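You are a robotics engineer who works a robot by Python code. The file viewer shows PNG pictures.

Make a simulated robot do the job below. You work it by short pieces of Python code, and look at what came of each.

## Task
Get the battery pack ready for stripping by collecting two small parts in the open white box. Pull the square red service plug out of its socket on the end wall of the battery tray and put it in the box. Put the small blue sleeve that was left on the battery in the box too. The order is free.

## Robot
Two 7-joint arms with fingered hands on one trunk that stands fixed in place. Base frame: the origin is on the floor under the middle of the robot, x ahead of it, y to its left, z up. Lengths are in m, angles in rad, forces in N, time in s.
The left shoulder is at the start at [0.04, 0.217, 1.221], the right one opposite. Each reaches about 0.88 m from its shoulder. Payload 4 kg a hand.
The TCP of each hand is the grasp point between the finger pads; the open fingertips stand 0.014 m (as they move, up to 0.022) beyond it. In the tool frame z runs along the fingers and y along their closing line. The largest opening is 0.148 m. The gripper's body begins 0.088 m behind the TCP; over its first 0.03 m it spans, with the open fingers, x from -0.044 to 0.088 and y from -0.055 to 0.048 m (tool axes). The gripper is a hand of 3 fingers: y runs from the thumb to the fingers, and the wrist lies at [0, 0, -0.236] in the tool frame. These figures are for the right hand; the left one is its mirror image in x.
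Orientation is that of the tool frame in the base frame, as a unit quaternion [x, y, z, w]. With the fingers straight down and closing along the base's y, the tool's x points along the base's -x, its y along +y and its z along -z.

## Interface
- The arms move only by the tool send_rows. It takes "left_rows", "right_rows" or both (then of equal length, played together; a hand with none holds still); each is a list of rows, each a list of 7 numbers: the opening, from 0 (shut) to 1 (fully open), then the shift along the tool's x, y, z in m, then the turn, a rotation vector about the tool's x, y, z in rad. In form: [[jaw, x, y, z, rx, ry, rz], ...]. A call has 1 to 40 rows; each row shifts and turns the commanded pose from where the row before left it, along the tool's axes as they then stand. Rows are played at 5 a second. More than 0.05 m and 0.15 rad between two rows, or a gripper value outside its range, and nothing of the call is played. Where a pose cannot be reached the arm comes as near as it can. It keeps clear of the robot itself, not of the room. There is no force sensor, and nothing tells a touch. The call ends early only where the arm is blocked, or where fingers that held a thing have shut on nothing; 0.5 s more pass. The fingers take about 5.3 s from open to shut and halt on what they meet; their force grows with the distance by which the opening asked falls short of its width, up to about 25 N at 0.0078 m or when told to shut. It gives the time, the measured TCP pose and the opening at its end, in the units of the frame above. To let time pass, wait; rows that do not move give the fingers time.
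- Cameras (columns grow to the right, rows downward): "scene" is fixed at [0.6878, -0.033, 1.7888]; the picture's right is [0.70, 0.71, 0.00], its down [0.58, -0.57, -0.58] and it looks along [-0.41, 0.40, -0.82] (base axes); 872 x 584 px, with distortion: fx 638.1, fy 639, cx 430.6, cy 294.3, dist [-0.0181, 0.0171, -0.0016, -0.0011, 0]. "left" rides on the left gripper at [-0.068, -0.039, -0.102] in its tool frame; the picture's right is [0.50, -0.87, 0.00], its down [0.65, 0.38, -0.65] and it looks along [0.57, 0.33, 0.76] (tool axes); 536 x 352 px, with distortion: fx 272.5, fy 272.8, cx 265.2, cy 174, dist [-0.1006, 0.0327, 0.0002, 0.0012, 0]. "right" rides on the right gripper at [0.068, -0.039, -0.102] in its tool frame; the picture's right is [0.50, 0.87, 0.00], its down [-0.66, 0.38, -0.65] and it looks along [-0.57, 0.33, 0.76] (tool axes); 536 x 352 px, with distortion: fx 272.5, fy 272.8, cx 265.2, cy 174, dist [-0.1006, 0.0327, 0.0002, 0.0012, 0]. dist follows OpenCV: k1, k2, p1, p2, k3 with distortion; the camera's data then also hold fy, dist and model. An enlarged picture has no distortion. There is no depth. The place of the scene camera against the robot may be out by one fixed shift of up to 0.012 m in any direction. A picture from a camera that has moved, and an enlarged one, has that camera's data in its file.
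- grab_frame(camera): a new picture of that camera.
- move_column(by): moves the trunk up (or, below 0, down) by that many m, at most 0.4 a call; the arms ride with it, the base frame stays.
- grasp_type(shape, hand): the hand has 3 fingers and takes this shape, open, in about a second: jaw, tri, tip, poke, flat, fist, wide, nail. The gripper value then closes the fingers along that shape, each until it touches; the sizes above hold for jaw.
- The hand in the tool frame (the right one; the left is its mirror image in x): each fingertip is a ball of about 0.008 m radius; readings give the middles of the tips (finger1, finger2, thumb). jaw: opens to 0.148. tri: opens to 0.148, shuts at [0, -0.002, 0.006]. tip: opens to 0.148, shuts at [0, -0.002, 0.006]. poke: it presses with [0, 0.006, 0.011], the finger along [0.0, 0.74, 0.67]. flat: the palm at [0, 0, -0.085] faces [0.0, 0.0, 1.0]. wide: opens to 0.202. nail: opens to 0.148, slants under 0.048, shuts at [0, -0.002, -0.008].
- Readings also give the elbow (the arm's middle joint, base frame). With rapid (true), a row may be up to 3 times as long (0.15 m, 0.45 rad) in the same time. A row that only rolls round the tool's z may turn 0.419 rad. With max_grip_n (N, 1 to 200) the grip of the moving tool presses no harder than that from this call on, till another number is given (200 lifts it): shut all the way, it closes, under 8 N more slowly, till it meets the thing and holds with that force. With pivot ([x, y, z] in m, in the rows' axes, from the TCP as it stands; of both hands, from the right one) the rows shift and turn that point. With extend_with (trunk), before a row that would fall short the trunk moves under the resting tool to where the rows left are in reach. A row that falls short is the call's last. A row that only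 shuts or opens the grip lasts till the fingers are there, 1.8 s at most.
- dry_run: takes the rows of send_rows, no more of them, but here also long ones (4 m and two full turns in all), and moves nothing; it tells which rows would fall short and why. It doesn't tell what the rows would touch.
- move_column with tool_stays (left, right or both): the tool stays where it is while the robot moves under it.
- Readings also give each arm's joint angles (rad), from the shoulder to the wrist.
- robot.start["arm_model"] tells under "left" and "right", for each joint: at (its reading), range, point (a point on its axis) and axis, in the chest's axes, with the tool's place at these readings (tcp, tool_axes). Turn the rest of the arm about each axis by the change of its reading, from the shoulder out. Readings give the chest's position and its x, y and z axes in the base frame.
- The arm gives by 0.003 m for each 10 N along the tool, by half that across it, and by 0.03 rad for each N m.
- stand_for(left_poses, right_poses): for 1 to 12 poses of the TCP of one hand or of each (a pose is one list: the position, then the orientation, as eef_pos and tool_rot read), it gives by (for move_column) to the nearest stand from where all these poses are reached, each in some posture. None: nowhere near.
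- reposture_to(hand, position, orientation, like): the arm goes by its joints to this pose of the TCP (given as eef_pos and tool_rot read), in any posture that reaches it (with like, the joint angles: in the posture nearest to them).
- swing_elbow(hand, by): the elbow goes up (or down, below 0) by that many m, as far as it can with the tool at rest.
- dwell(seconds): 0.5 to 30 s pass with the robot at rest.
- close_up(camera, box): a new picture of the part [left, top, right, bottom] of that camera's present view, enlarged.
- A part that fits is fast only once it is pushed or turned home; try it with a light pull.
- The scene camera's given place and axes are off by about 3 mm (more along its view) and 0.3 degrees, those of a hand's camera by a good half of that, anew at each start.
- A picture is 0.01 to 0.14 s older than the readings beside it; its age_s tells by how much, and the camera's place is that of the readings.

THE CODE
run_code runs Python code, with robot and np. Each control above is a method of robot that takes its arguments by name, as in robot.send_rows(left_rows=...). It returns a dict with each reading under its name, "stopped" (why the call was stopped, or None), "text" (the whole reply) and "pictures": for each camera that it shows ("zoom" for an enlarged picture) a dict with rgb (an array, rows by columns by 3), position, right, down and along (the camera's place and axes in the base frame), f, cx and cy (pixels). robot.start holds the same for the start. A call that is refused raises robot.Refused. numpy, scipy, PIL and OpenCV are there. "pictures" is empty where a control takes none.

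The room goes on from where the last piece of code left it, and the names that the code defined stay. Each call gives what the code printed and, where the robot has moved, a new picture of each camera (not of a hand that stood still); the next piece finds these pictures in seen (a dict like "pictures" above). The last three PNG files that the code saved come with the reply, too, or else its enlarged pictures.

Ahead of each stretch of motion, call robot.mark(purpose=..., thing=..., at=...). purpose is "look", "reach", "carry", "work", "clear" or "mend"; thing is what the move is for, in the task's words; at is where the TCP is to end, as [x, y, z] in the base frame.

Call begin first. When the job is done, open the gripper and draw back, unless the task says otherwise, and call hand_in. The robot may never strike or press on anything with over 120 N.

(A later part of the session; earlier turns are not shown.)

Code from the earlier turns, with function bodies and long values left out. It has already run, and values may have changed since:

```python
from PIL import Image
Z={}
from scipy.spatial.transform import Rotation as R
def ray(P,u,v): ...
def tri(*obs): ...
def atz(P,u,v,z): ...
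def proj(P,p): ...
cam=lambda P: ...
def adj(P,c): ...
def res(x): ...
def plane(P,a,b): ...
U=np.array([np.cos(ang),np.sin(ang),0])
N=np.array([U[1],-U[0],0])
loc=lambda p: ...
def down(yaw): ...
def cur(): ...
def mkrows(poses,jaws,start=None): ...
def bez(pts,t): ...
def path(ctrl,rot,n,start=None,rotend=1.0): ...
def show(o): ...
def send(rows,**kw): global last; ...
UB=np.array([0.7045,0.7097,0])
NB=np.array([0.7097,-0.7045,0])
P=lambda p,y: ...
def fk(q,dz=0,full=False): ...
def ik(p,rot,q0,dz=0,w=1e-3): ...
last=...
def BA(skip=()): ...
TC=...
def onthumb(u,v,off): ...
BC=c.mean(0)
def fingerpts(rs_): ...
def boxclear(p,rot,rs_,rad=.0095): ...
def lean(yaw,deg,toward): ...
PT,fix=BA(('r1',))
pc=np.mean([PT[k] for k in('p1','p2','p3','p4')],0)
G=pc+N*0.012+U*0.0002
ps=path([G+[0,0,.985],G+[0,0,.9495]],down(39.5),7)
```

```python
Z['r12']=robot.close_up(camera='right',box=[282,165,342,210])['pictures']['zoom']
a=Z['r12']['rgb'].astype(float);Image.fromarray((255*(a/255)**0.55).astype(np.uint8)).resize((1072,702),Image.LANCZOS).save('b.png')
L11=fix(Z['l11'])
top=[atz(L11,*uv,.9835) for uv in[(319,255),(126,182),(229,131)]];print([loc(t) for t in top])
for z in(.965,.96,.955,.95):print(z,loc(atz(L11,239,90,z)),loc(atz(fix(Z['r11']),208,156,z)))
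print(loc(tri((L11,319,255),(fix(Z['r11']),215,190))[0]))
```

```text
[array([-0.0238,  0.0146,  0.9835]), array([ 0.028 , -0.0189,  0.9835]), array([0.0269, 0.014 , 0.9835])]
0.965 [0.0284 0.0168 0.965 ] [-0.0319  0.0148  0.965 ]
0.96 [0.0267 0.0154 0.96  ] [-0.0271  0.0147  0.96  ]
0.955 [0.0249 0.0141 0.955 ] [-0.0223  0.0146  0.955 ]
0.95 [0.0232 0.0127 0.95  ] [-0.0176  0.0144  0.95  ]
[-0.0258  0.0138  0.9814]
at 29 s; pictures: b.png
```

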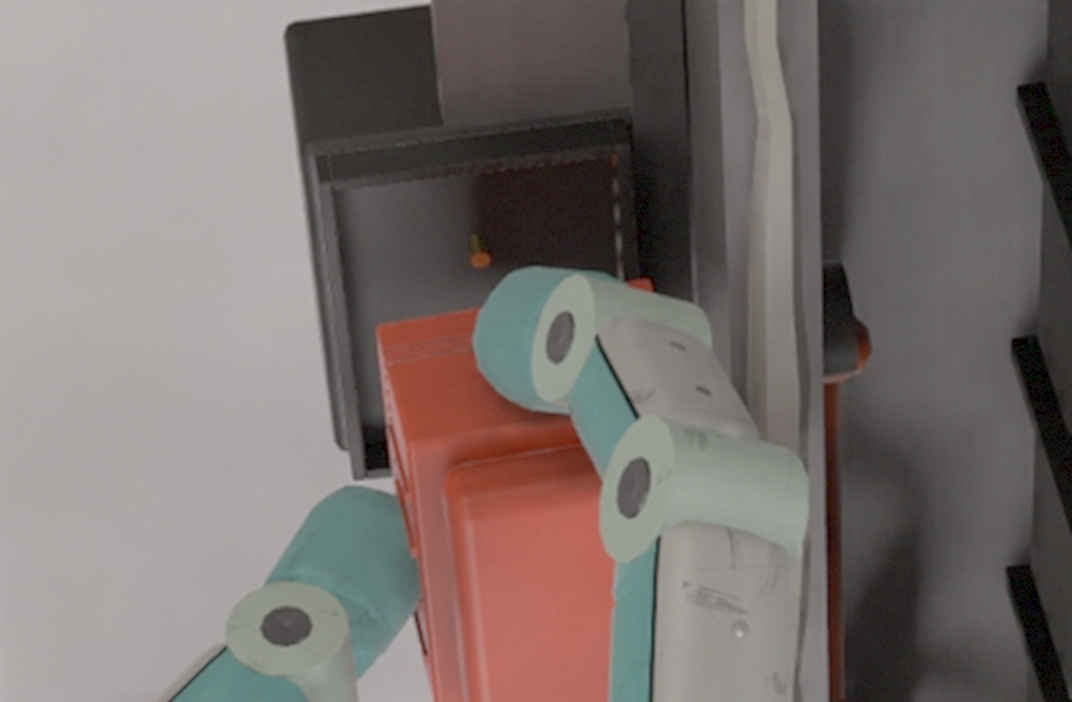

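```python
o,d=ray(TC,265,164);st=o+d*(-.007-o[2])/d[2];print('sleeve in tool',st)
SL=np.array([.4938,.399,1.0388])+down(8.2).apply(st);print(SL,(SL-BC)@UB,(SL-BC)@NB)
print('tip dia',50/Z['l9']['f']*(np.array([.039,.0217,.004])-TC['position'])@TC['along'])
p,r=cur();print('plug in tool',[r.inv().apply(t-p) for t in top])
PLC=np.array([-0.0003,0.0152,0]);PH=np.array([.0255,.018])
gx,gy=np.meshgrid(np.linspace(-1,1,15),np.linspace(-1,1,11));m=(abs(gx)==1)|(abs(gy)==1)
PE=np.vstack([np.c_[gx[m]*PH[0],gy[m]*PH[1],np.full(m.sum(),z)]+PLC for z in(.022,-.003)])
FP=np.vstack([fingerpts([max(.036,t),max(.036,t),t]) for t in(.012,.02,.028,.035,.0415)])
def clear(u,n,yaw,tx=0,ty=0,drop=.001):
    rot=down(yaw)*R.from_rotvec(np.radians([tx,ty,0]));e=rot.apply(PE);z=1.0195+drop-e[:,2].min()
    p=BC+UB*u+NB*n+[0,0,z];e=e+p
    w=boxclear(p,rot,[.0415]*3,rad=.0105)[0]
    q=rot.apply(FP)+p;dr=np.linalg.norm(q[:,:2]-SL[:2],axis=1)-.012;h=np.maximum(q[:,2]-1.046,0)
    fs=np.hypot(np.maximum(dr,0),h).min()-.009
    psl=(np.linalg.norm(e[:,:2]-SL[:2],axis=1)-.012).min()
    pw=min((.062-abs((e-BC)@UB)).min(),(.0545-abs((e-BC)@NB)).min())
    return np.array([w,fs,psl,pw]),p,rot
from scipy.optimize import minimize
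for tx in(0,10,-10):
  for yaw in(-90,-75,-60,-45,30,40,45,50,55,60,65,70,80):
    best=min((minimize(lambda v:-clear(v[0]/1000,v[1]/1000,yaw,tx)[0].min()*1000,s0,method='Nelder-Mead',options={'maxfev':80,'initial_simplex':np.array(s0)+np.array([[0,0],[4,0],[0,4]])}) for s0 in([3,-10],[10,0])),key=lambda s:s.fun)
    print(tx,yaw,np.round(best.x,1),np.round(clear(*best.x/1000,yaw,tx)[0]*1000,1))
```

```text
sleeve in tool [-0.0021 -0.001  -0.007 ]
[0.496  0.3984 1.0458] -0.01782316487618108 0.00889457153256338
tip dia 0.018492883463841547
plug in tool [array([ 0.0256, -0.0026, -0.0039]), array([-0.0263,  0.0308, -0.0042]), array([-0.0251, -0.0021, -0.004 ])]
0 -90 [ 6.7 -0.7] [-4.1  3.2 -4.1 13.4]
0 -75 [ 7.8 -6.6] [-0.5  5.3 -0.5 12.8]
0 -60 [13.9 -6.8] [ 1.3  2.5 11.7  9.5]
0 -45 [31.6 -6. ] [-5.6 -5.6 34.5 -2.9]
0 30 [ 4.7 -2.7] [-2.3 -2.3  2.3 13.2]
0 40 [ 4.9 -7.1] [ 0.2  0.2  3.2 12. ]
0 45 [ 5.2 -9.4] [ 2.   2.   3.7 11.8]
0 50 [  5.1 -11.4] [3.6 3.6 3.6 7.8]
0 55 [ 11.2 -10.4] [ 1.1 10.9  1.1  7. ]
0 60 [15.3 -8. ] [0.2 5.4 0.2 7.8]
0 65 [19.1 -5.4] [-0.2 -0.2  2.5  9.1]
0 70 [13.5 -5.5] [-2.8 -2.8 -2.7  8.1]
0 80 [ 9.3 -5.3] [-6.8 -6.8 -6.8  7.2]
10 -90 [  5.9 -14.8] [-4.2 -4.2 -4.2 14.8]
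10 -75 [ 8.7 -4.8] [-2.5  4.3 -2.5 11.9]
10 -60 [ 9.  -7.4] [ 1.6  1.8  3.1 14.3]
10 -45 [29.2 -5.2] [-4.5 -4.5 28.4 -0.5]
10 30 [ 4.5 -2. ] [-2.2 -2.2 -2.2 13.9]
10 40 [ 5. -8.] [ 0.3  0.3  0.3 11.2]
10 45 [  5.2 -14.5] [2.1 2.1 4.9 6.7]
10 50 [  3.9 -12.3] [0.9 2.4 0.9 6.9]
10 55 [ 13.6 -10.4] [-0.5  9.5 -0.5  7. ]
10 60 [16.4 -6.6] [-0.1  2.7 -0.1  9.2]
10 65 [21.2 -5.1] [-1.4 -1.4  4.2  9.4]
10 70 [27.3 -5.2] [-3.8 -3.8  9.7  8.3]
10 80 [ 8.4 -5.4] [-7.5 -7.5 -7.5  7.1]
-10 -90 [8.3 0.9] [-2.4  3.2 -2.4  9.5]
-10 -75 [ 9.6 -5.2] [1.3 5.  1.3 8.1]
-10 -60 [16.2 -6.4] [ 2.7  2.7 13.6  3.9]
-10 -45 [29.1 -7.1] [-4.8 -4.8 31.6 -3.7]
-10 30 [  7.2 -11.1] [-2.1 -2.1 10.6  1.5]
-10 40 [  6.9 -15.7] [ 0.1  1.4 11.5  0.1]
-10 45 [  7. -17.] [ 0.9  3.8 10.7  0.9]
-10 50 [  7.4 -15.8] [0.1 6.2 7.3 0.1]
-10 55 [  1.8 -14.5] [-0.4  2.3  4.6 -0.4]
-10 60 [  2.3 -12.7] [-1.   4.   0.4 -0. ]
-10 65 [ 19.3 -10.3] [-1.6  5.   4.4  1.1]
-10 70 [22.6 -8. ] [-1.9 -0.8  6.6  2.6]
-10 80 [10.1 -6.9] [-5.2 -5.2 -5.2  2.9]
at 29 s; pictures: none, as the robot has not moved
```

```python
c,PP,RP=clear(.0051,-.0114,50);print(c,PP)
P0=PP*[1,1,0];p0,_=cur()
ps=path([p0*[1,1,0]+[0,0,1.17],P0+[0,0,1.175],P0+[0,0,1.082]],RP,18,rotend=0.9)
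for p,_ in ps:print(p,round((p-pc)@N,3),round((p-BC)@NB,3))
rows=mkrows(ps,[0]*18)
t=robot.dry_run(left_rows=rows)['text'];print(t)
if 'every row' in t:
    robot.mark(purpose='carry',thing='square red service plug',at=list(map(float,PP)))
    send(rows)
    Z['l13']=robot.close_up(camera='left',box=[60,0,476,270])['pictures']['zoom']
    Z['s13']=robot.close_up(camera='scene',box=[470,260,680,400])['pictures']['zoom']
```

```text
[0.0036 0.0036 0.0035 0.0079] [0.4978 0.4289 1.0425]
[0.6235 0.2429 0.9876] 0.012 0.209
[0.6231 0.2435 0.9997] 0.011 0.208
[0.622  0.2452 1.0153] 0.009 0.206
[0.6197 0.2486 1.0337] 0.005 0.202
[0.6158 0.2544 1.0538] -0.002 0.195
[0.6097 0.2633 1.0745] -0.013 0.185
[0.6013 0.2757 1.0944] -0.028 0.17
[0.5907 0.2915 1.1118] -0.047 0.151
[0.5781 0.3101 1.1258] -0.069 0.129
[0.5643 0.3305 1.1353] -0.093 0.105
[0.5501 0.3515 1.1403] -0.119 0.08
[0.5362 0.3721 1.1405] -0.143 0.056
[0.5233 0.3911 1.136 ] -0.166 0.033
[0.5125 0.4072 1.1273] -0.186 0.014
[0.5045 0.419  1.1151] -0.2 0.0
[0.4999 0.4258 1.1018] -0.208 -0.008
[0.4981 0.4284 1.0901] -0.211 -0.011
[0.4978 0.4289 1.082 ] -0.212 -0.011
every row is in reach
left fingertips at the last pose, as now bent (base frame): [[0.504, 0.461, 1.076], [0.465, 0.414, 1.076], [0.504, 0.424, 1.078]]
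stopped None
clock 33.5
left_eef_pos [0.4971, 0.4275, 1.0819]
left_tool_rot [-0.424, 0.906, 0.002, -0.002]
left_gripper_width 0.033
left_fingertips [[-0.0287, 0.0146, 0.0049], [0.0323, 0.0157, 0.0055], [0.0002, -0.0078, 0.0029]]
left_joint angles [2.0, 1.054, -1.897, 1.534, -2.028, 1.997, -0.904]
left_elbow [0.2314, 0.5213, 1.2969]
chest position [0.005, 0.0031, 1.2202]
at 34 s; pictures: scene, left, 056_zoom.png, 057_zoom.png
```

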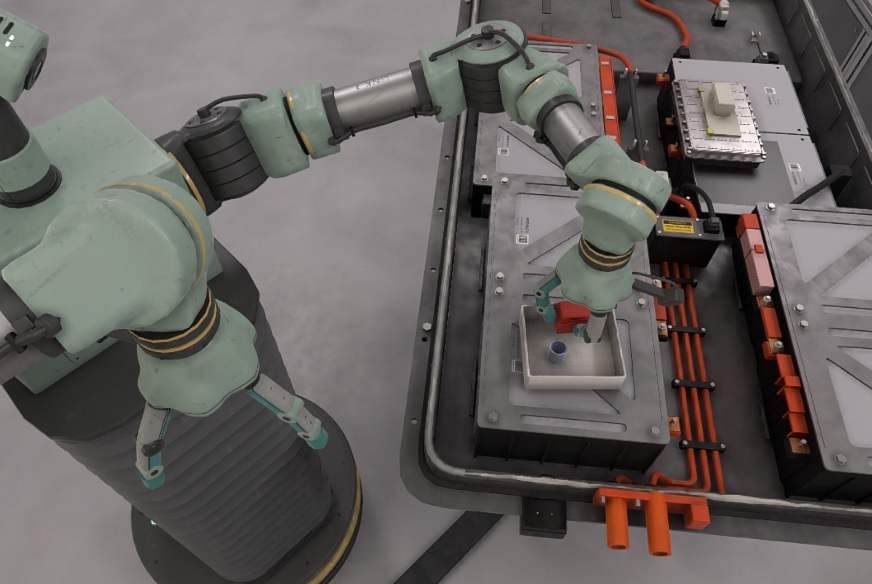

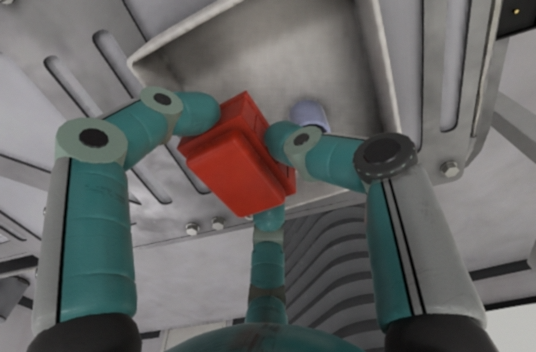

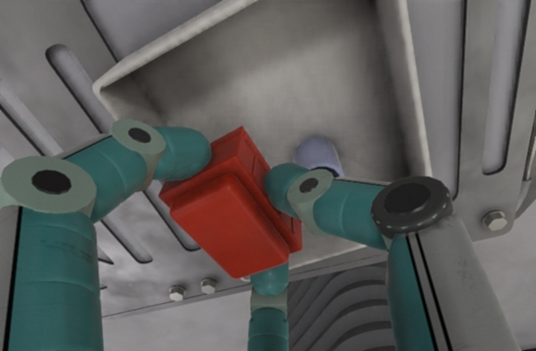

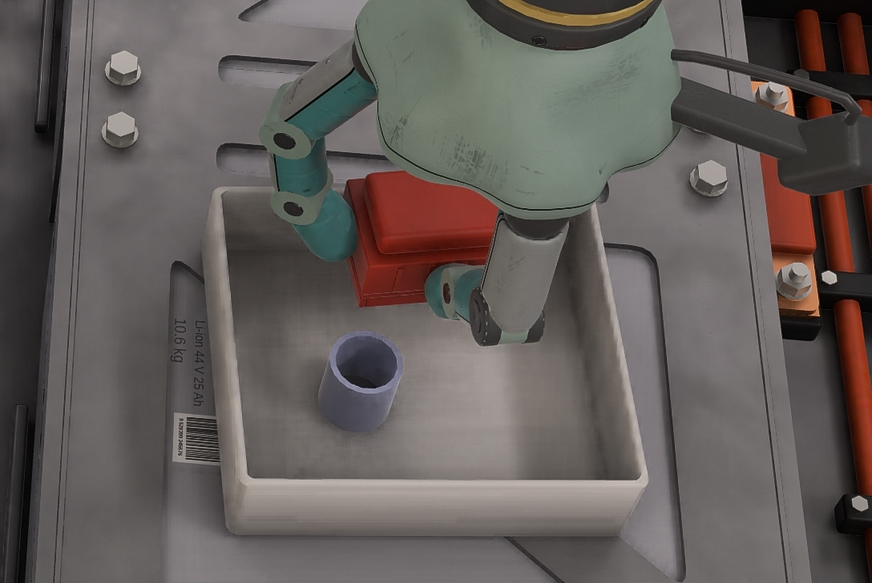

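```python
S13=fix(Z['s13']);bl=lambda p:np.array([(p-BC)@UB,(p-BC)@NB,p[2]])
print('sleeve',bl(atz(S13,366,361,1.0458)),bl(SL))
print('plug corner',bl(tri((S13,365,264),(fix(Z['l13']),302,248))[0]),[bl(atz(S13,360,305,z)) for z in(1.058,1.060,1.062)])
print('tcp',bl(cur()[0]))
print('k2 disc',bl(atz(S13,293,208,1.0819+.0105)),'tip',bl(atz(S13,335,240,1.0819-.0055)))
print('model',[bl(q) for q in (RP.apply(fingerpts([.036]*3))+cur()[0])[[22,29]]])
print('box corner',bl(atz(fix(Z['l13']),101,88,1.0533)))
```

```text
sleeve [-0.0184  0.007   1.0458] [-0.0178  0.0089  1.0458]
plug corner [-0.0229 -0.0077  1.0815] [array([-0.0208, -0.007 ,  1.058 ]), array([-0.0213, -0.0057,  1.06  ]), array([-0.0217, -0.0045,  1.062 ])]
tcp [ 0.0036 -0.0109  1.0819]
k2 disc [-0.0461 -0.0219  1.0924] tip [-0.0304 -0.0202  1.0764]
model [array([-0.029 , -0.0262,  1.0759]), array([-0.0374, -0.0302,  1.0924])]
box corner [ 0.0639 -0.0549  1.0533]
at 34 s; pictures: none, as the robot has not moved
```

```python
PP=BC+UB*.0052+NB*-.0137+[0,0,1.0425]
robot.mark(purpose='carry',thing='square red service plug',at=list(map(float,PP)))
ps=path([PP+[0,0,.03],PP],RP,7)
send(mkrows(ps,[0]*7));print(bl(cur()[0]))
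Z['s14']=robot.close_up(camera='scene',box=[470,260,680,400])['pictures']['zoom']
if last['stopped'] is None and abs(cur()[0][2]-1.0425)<.002:
    robot.mark(purpose='clear',thing='square red service plug',at=list(map(float,PP)))
    send([[0.46,0,0,0,0,0,0]])
    Z['s15']=robot.close_up(camera='scene',box=[470,260,680,400])['pictures']['zoom']
```

```text
stopped None
clock 35.3
left_eef_pos [0.4947, 0.4319, 1.0428]
left_tool_rot [-0.424, 0.906, -0.002, 0.003]
left_gripper_width 0.0331
left_fingertips [[-0.0287, 0.0146, 0.0049], [0.0327, 0.0152, 0.0045], [-0.0007, -0.0092, 0.0038]]
left_joint angles [1.911, 1.087, -1.876, 1.574, -2.028, 1.895, -0.841]
left_elbow [0.2234, 0.5258, 1.2768]
chest position [0.0047, 0.003, 1.2202]
[ 0.005  -0.0157  1.0428]
stopped None
clock 37.0
left_eef_pos [0.4955, 0.4313, 1.0418]
left_tool_rot [-0.424, 0.906, -0.002, 0.004]
left_gripper_width 0.0725
left_fingertips [[-0.0421, 0.0237, 0.0062], [0.0388, 0.0221, 0.0055], [-0.0001, -0.0417, 0.0061]]
left_joint angles [1.909, 1.087, -1.876, 1.576, -2.03, 1.894, -0.841]
left_elbow [0.2234, 0.5258, 1.2768]
chest position [0.0049, 0.0029, 1.2202]
at 37 s; pictures: scene, left, 060_zoom.png, 062_zoom.png
```

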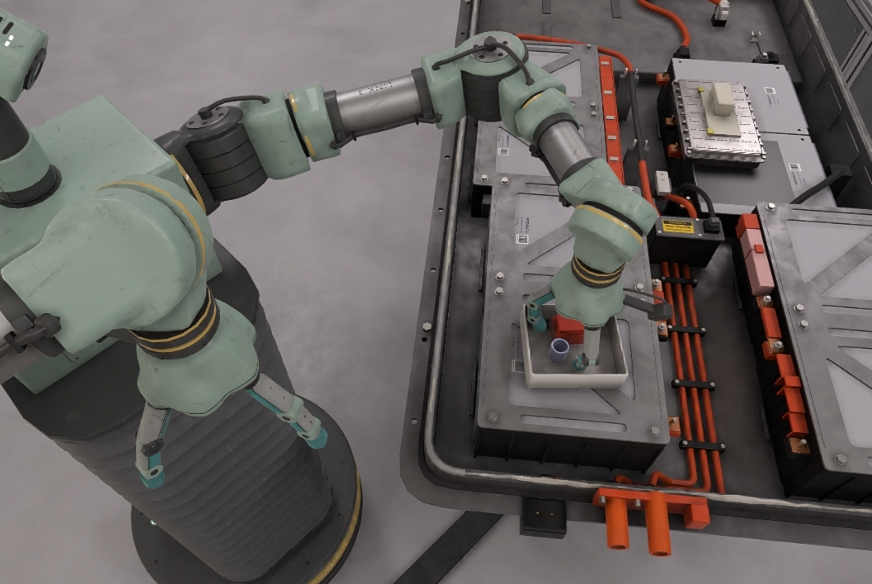

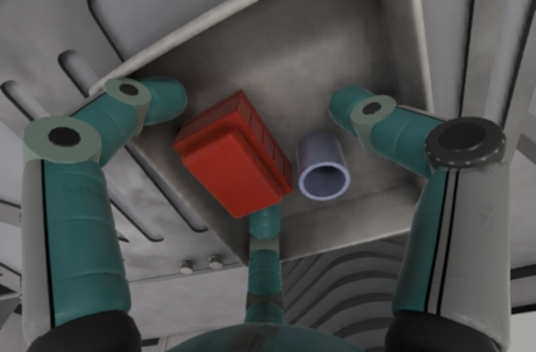

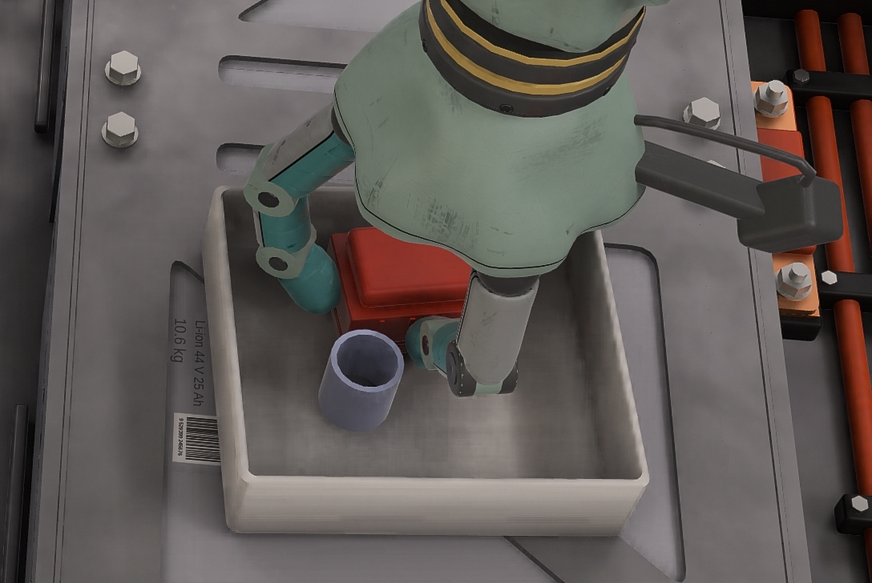

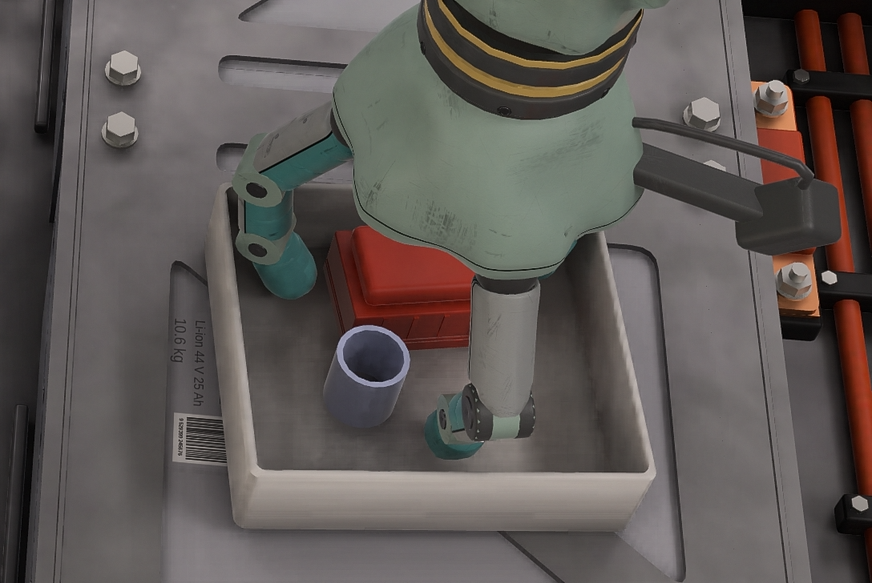

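```python
p0,r0=cur();E=p0+np.array([-.02,.02,.19])
robot.mark(purpose='clear',thing='open white box',at=list(map(float,E)))
ps=path([p0+NB*.002+[0,0,.08],p0+[0,0,.14],E],r0,16)
jaws=[];j=.46
for p,_ in ps:
    if p[2]>1.085:j=min(1,j+.045)
    jaws.append(j)
jaws[-1]=1.0
send(mkrows(ps,jaws))
robot.close_up(camera='scene',box=[470,270,680,410]);robot.close_up(camera='scene',box=[470,450,720,584]);
```

```text
stopped None
clock 40.6
left_eef_pos [0.4769, 0.4514, 1.2319]
left_tool_rot [-0.424, 0.906, -0.003, 0.002]
left_gripper_width 0.1466
left_fingertips [[-0.0717, 0.0413, 0.0057], [0.0715, 0.0414, 0.0059], [0.0005, -0.0812, 0.0059]]
left_joint angles [2.375, 0.96, -2.058, 1.316, -2.086, 2.365, -1.281]
left_elbow [0.2096, 0.5008, 1.3757]
chest position [0.0045, 0.003, 1.2202]
at 41 s; pictures: scene, left, 065_zoom.png, 066_zoom.png
```

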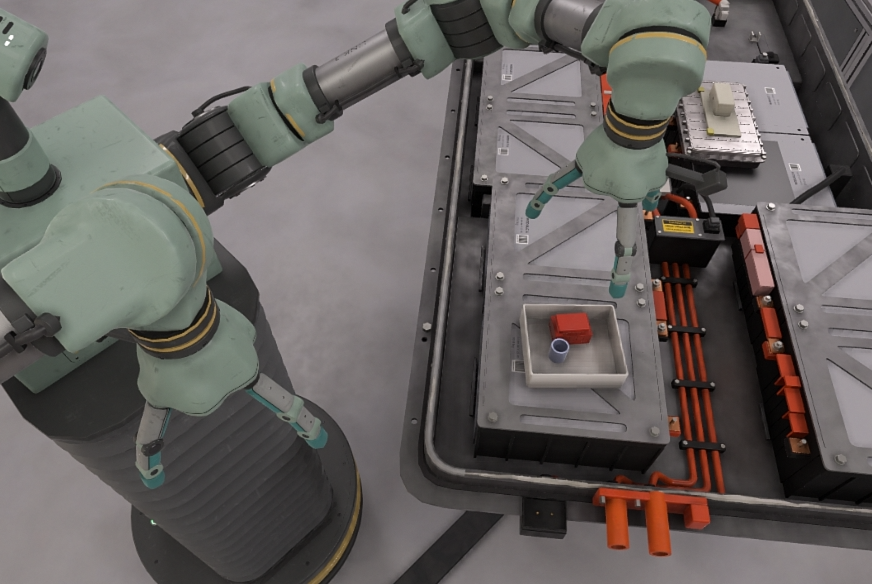

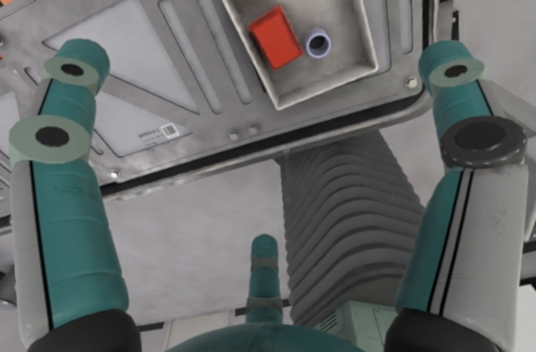

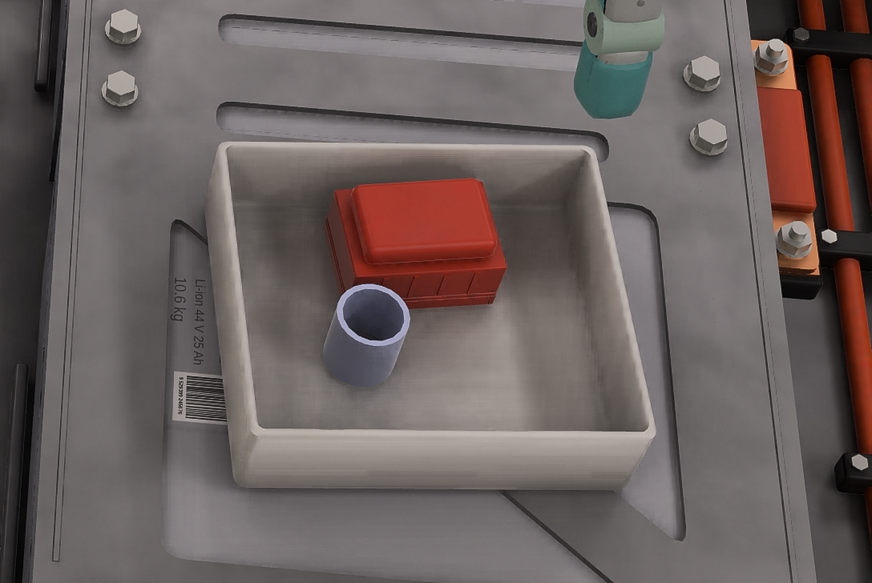

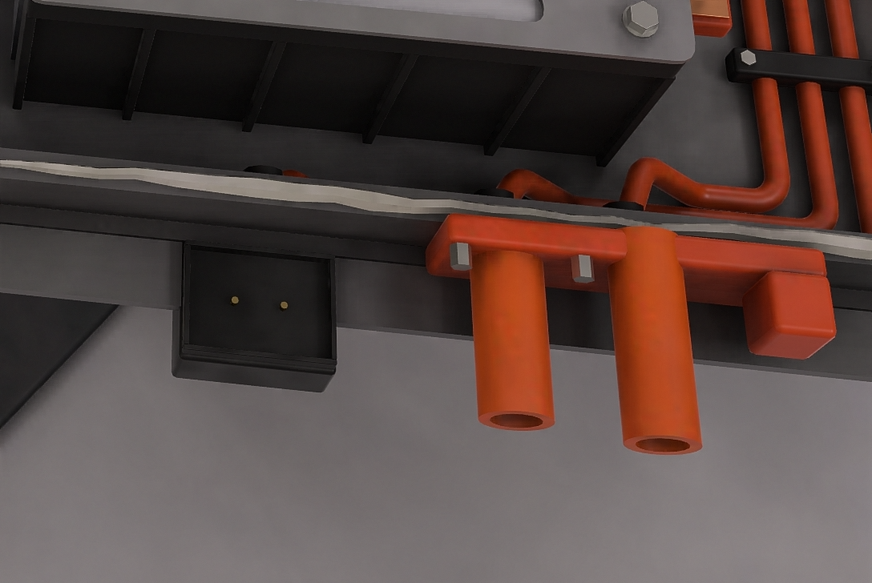

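Request:
hand_in()

```text
Handed in.
```

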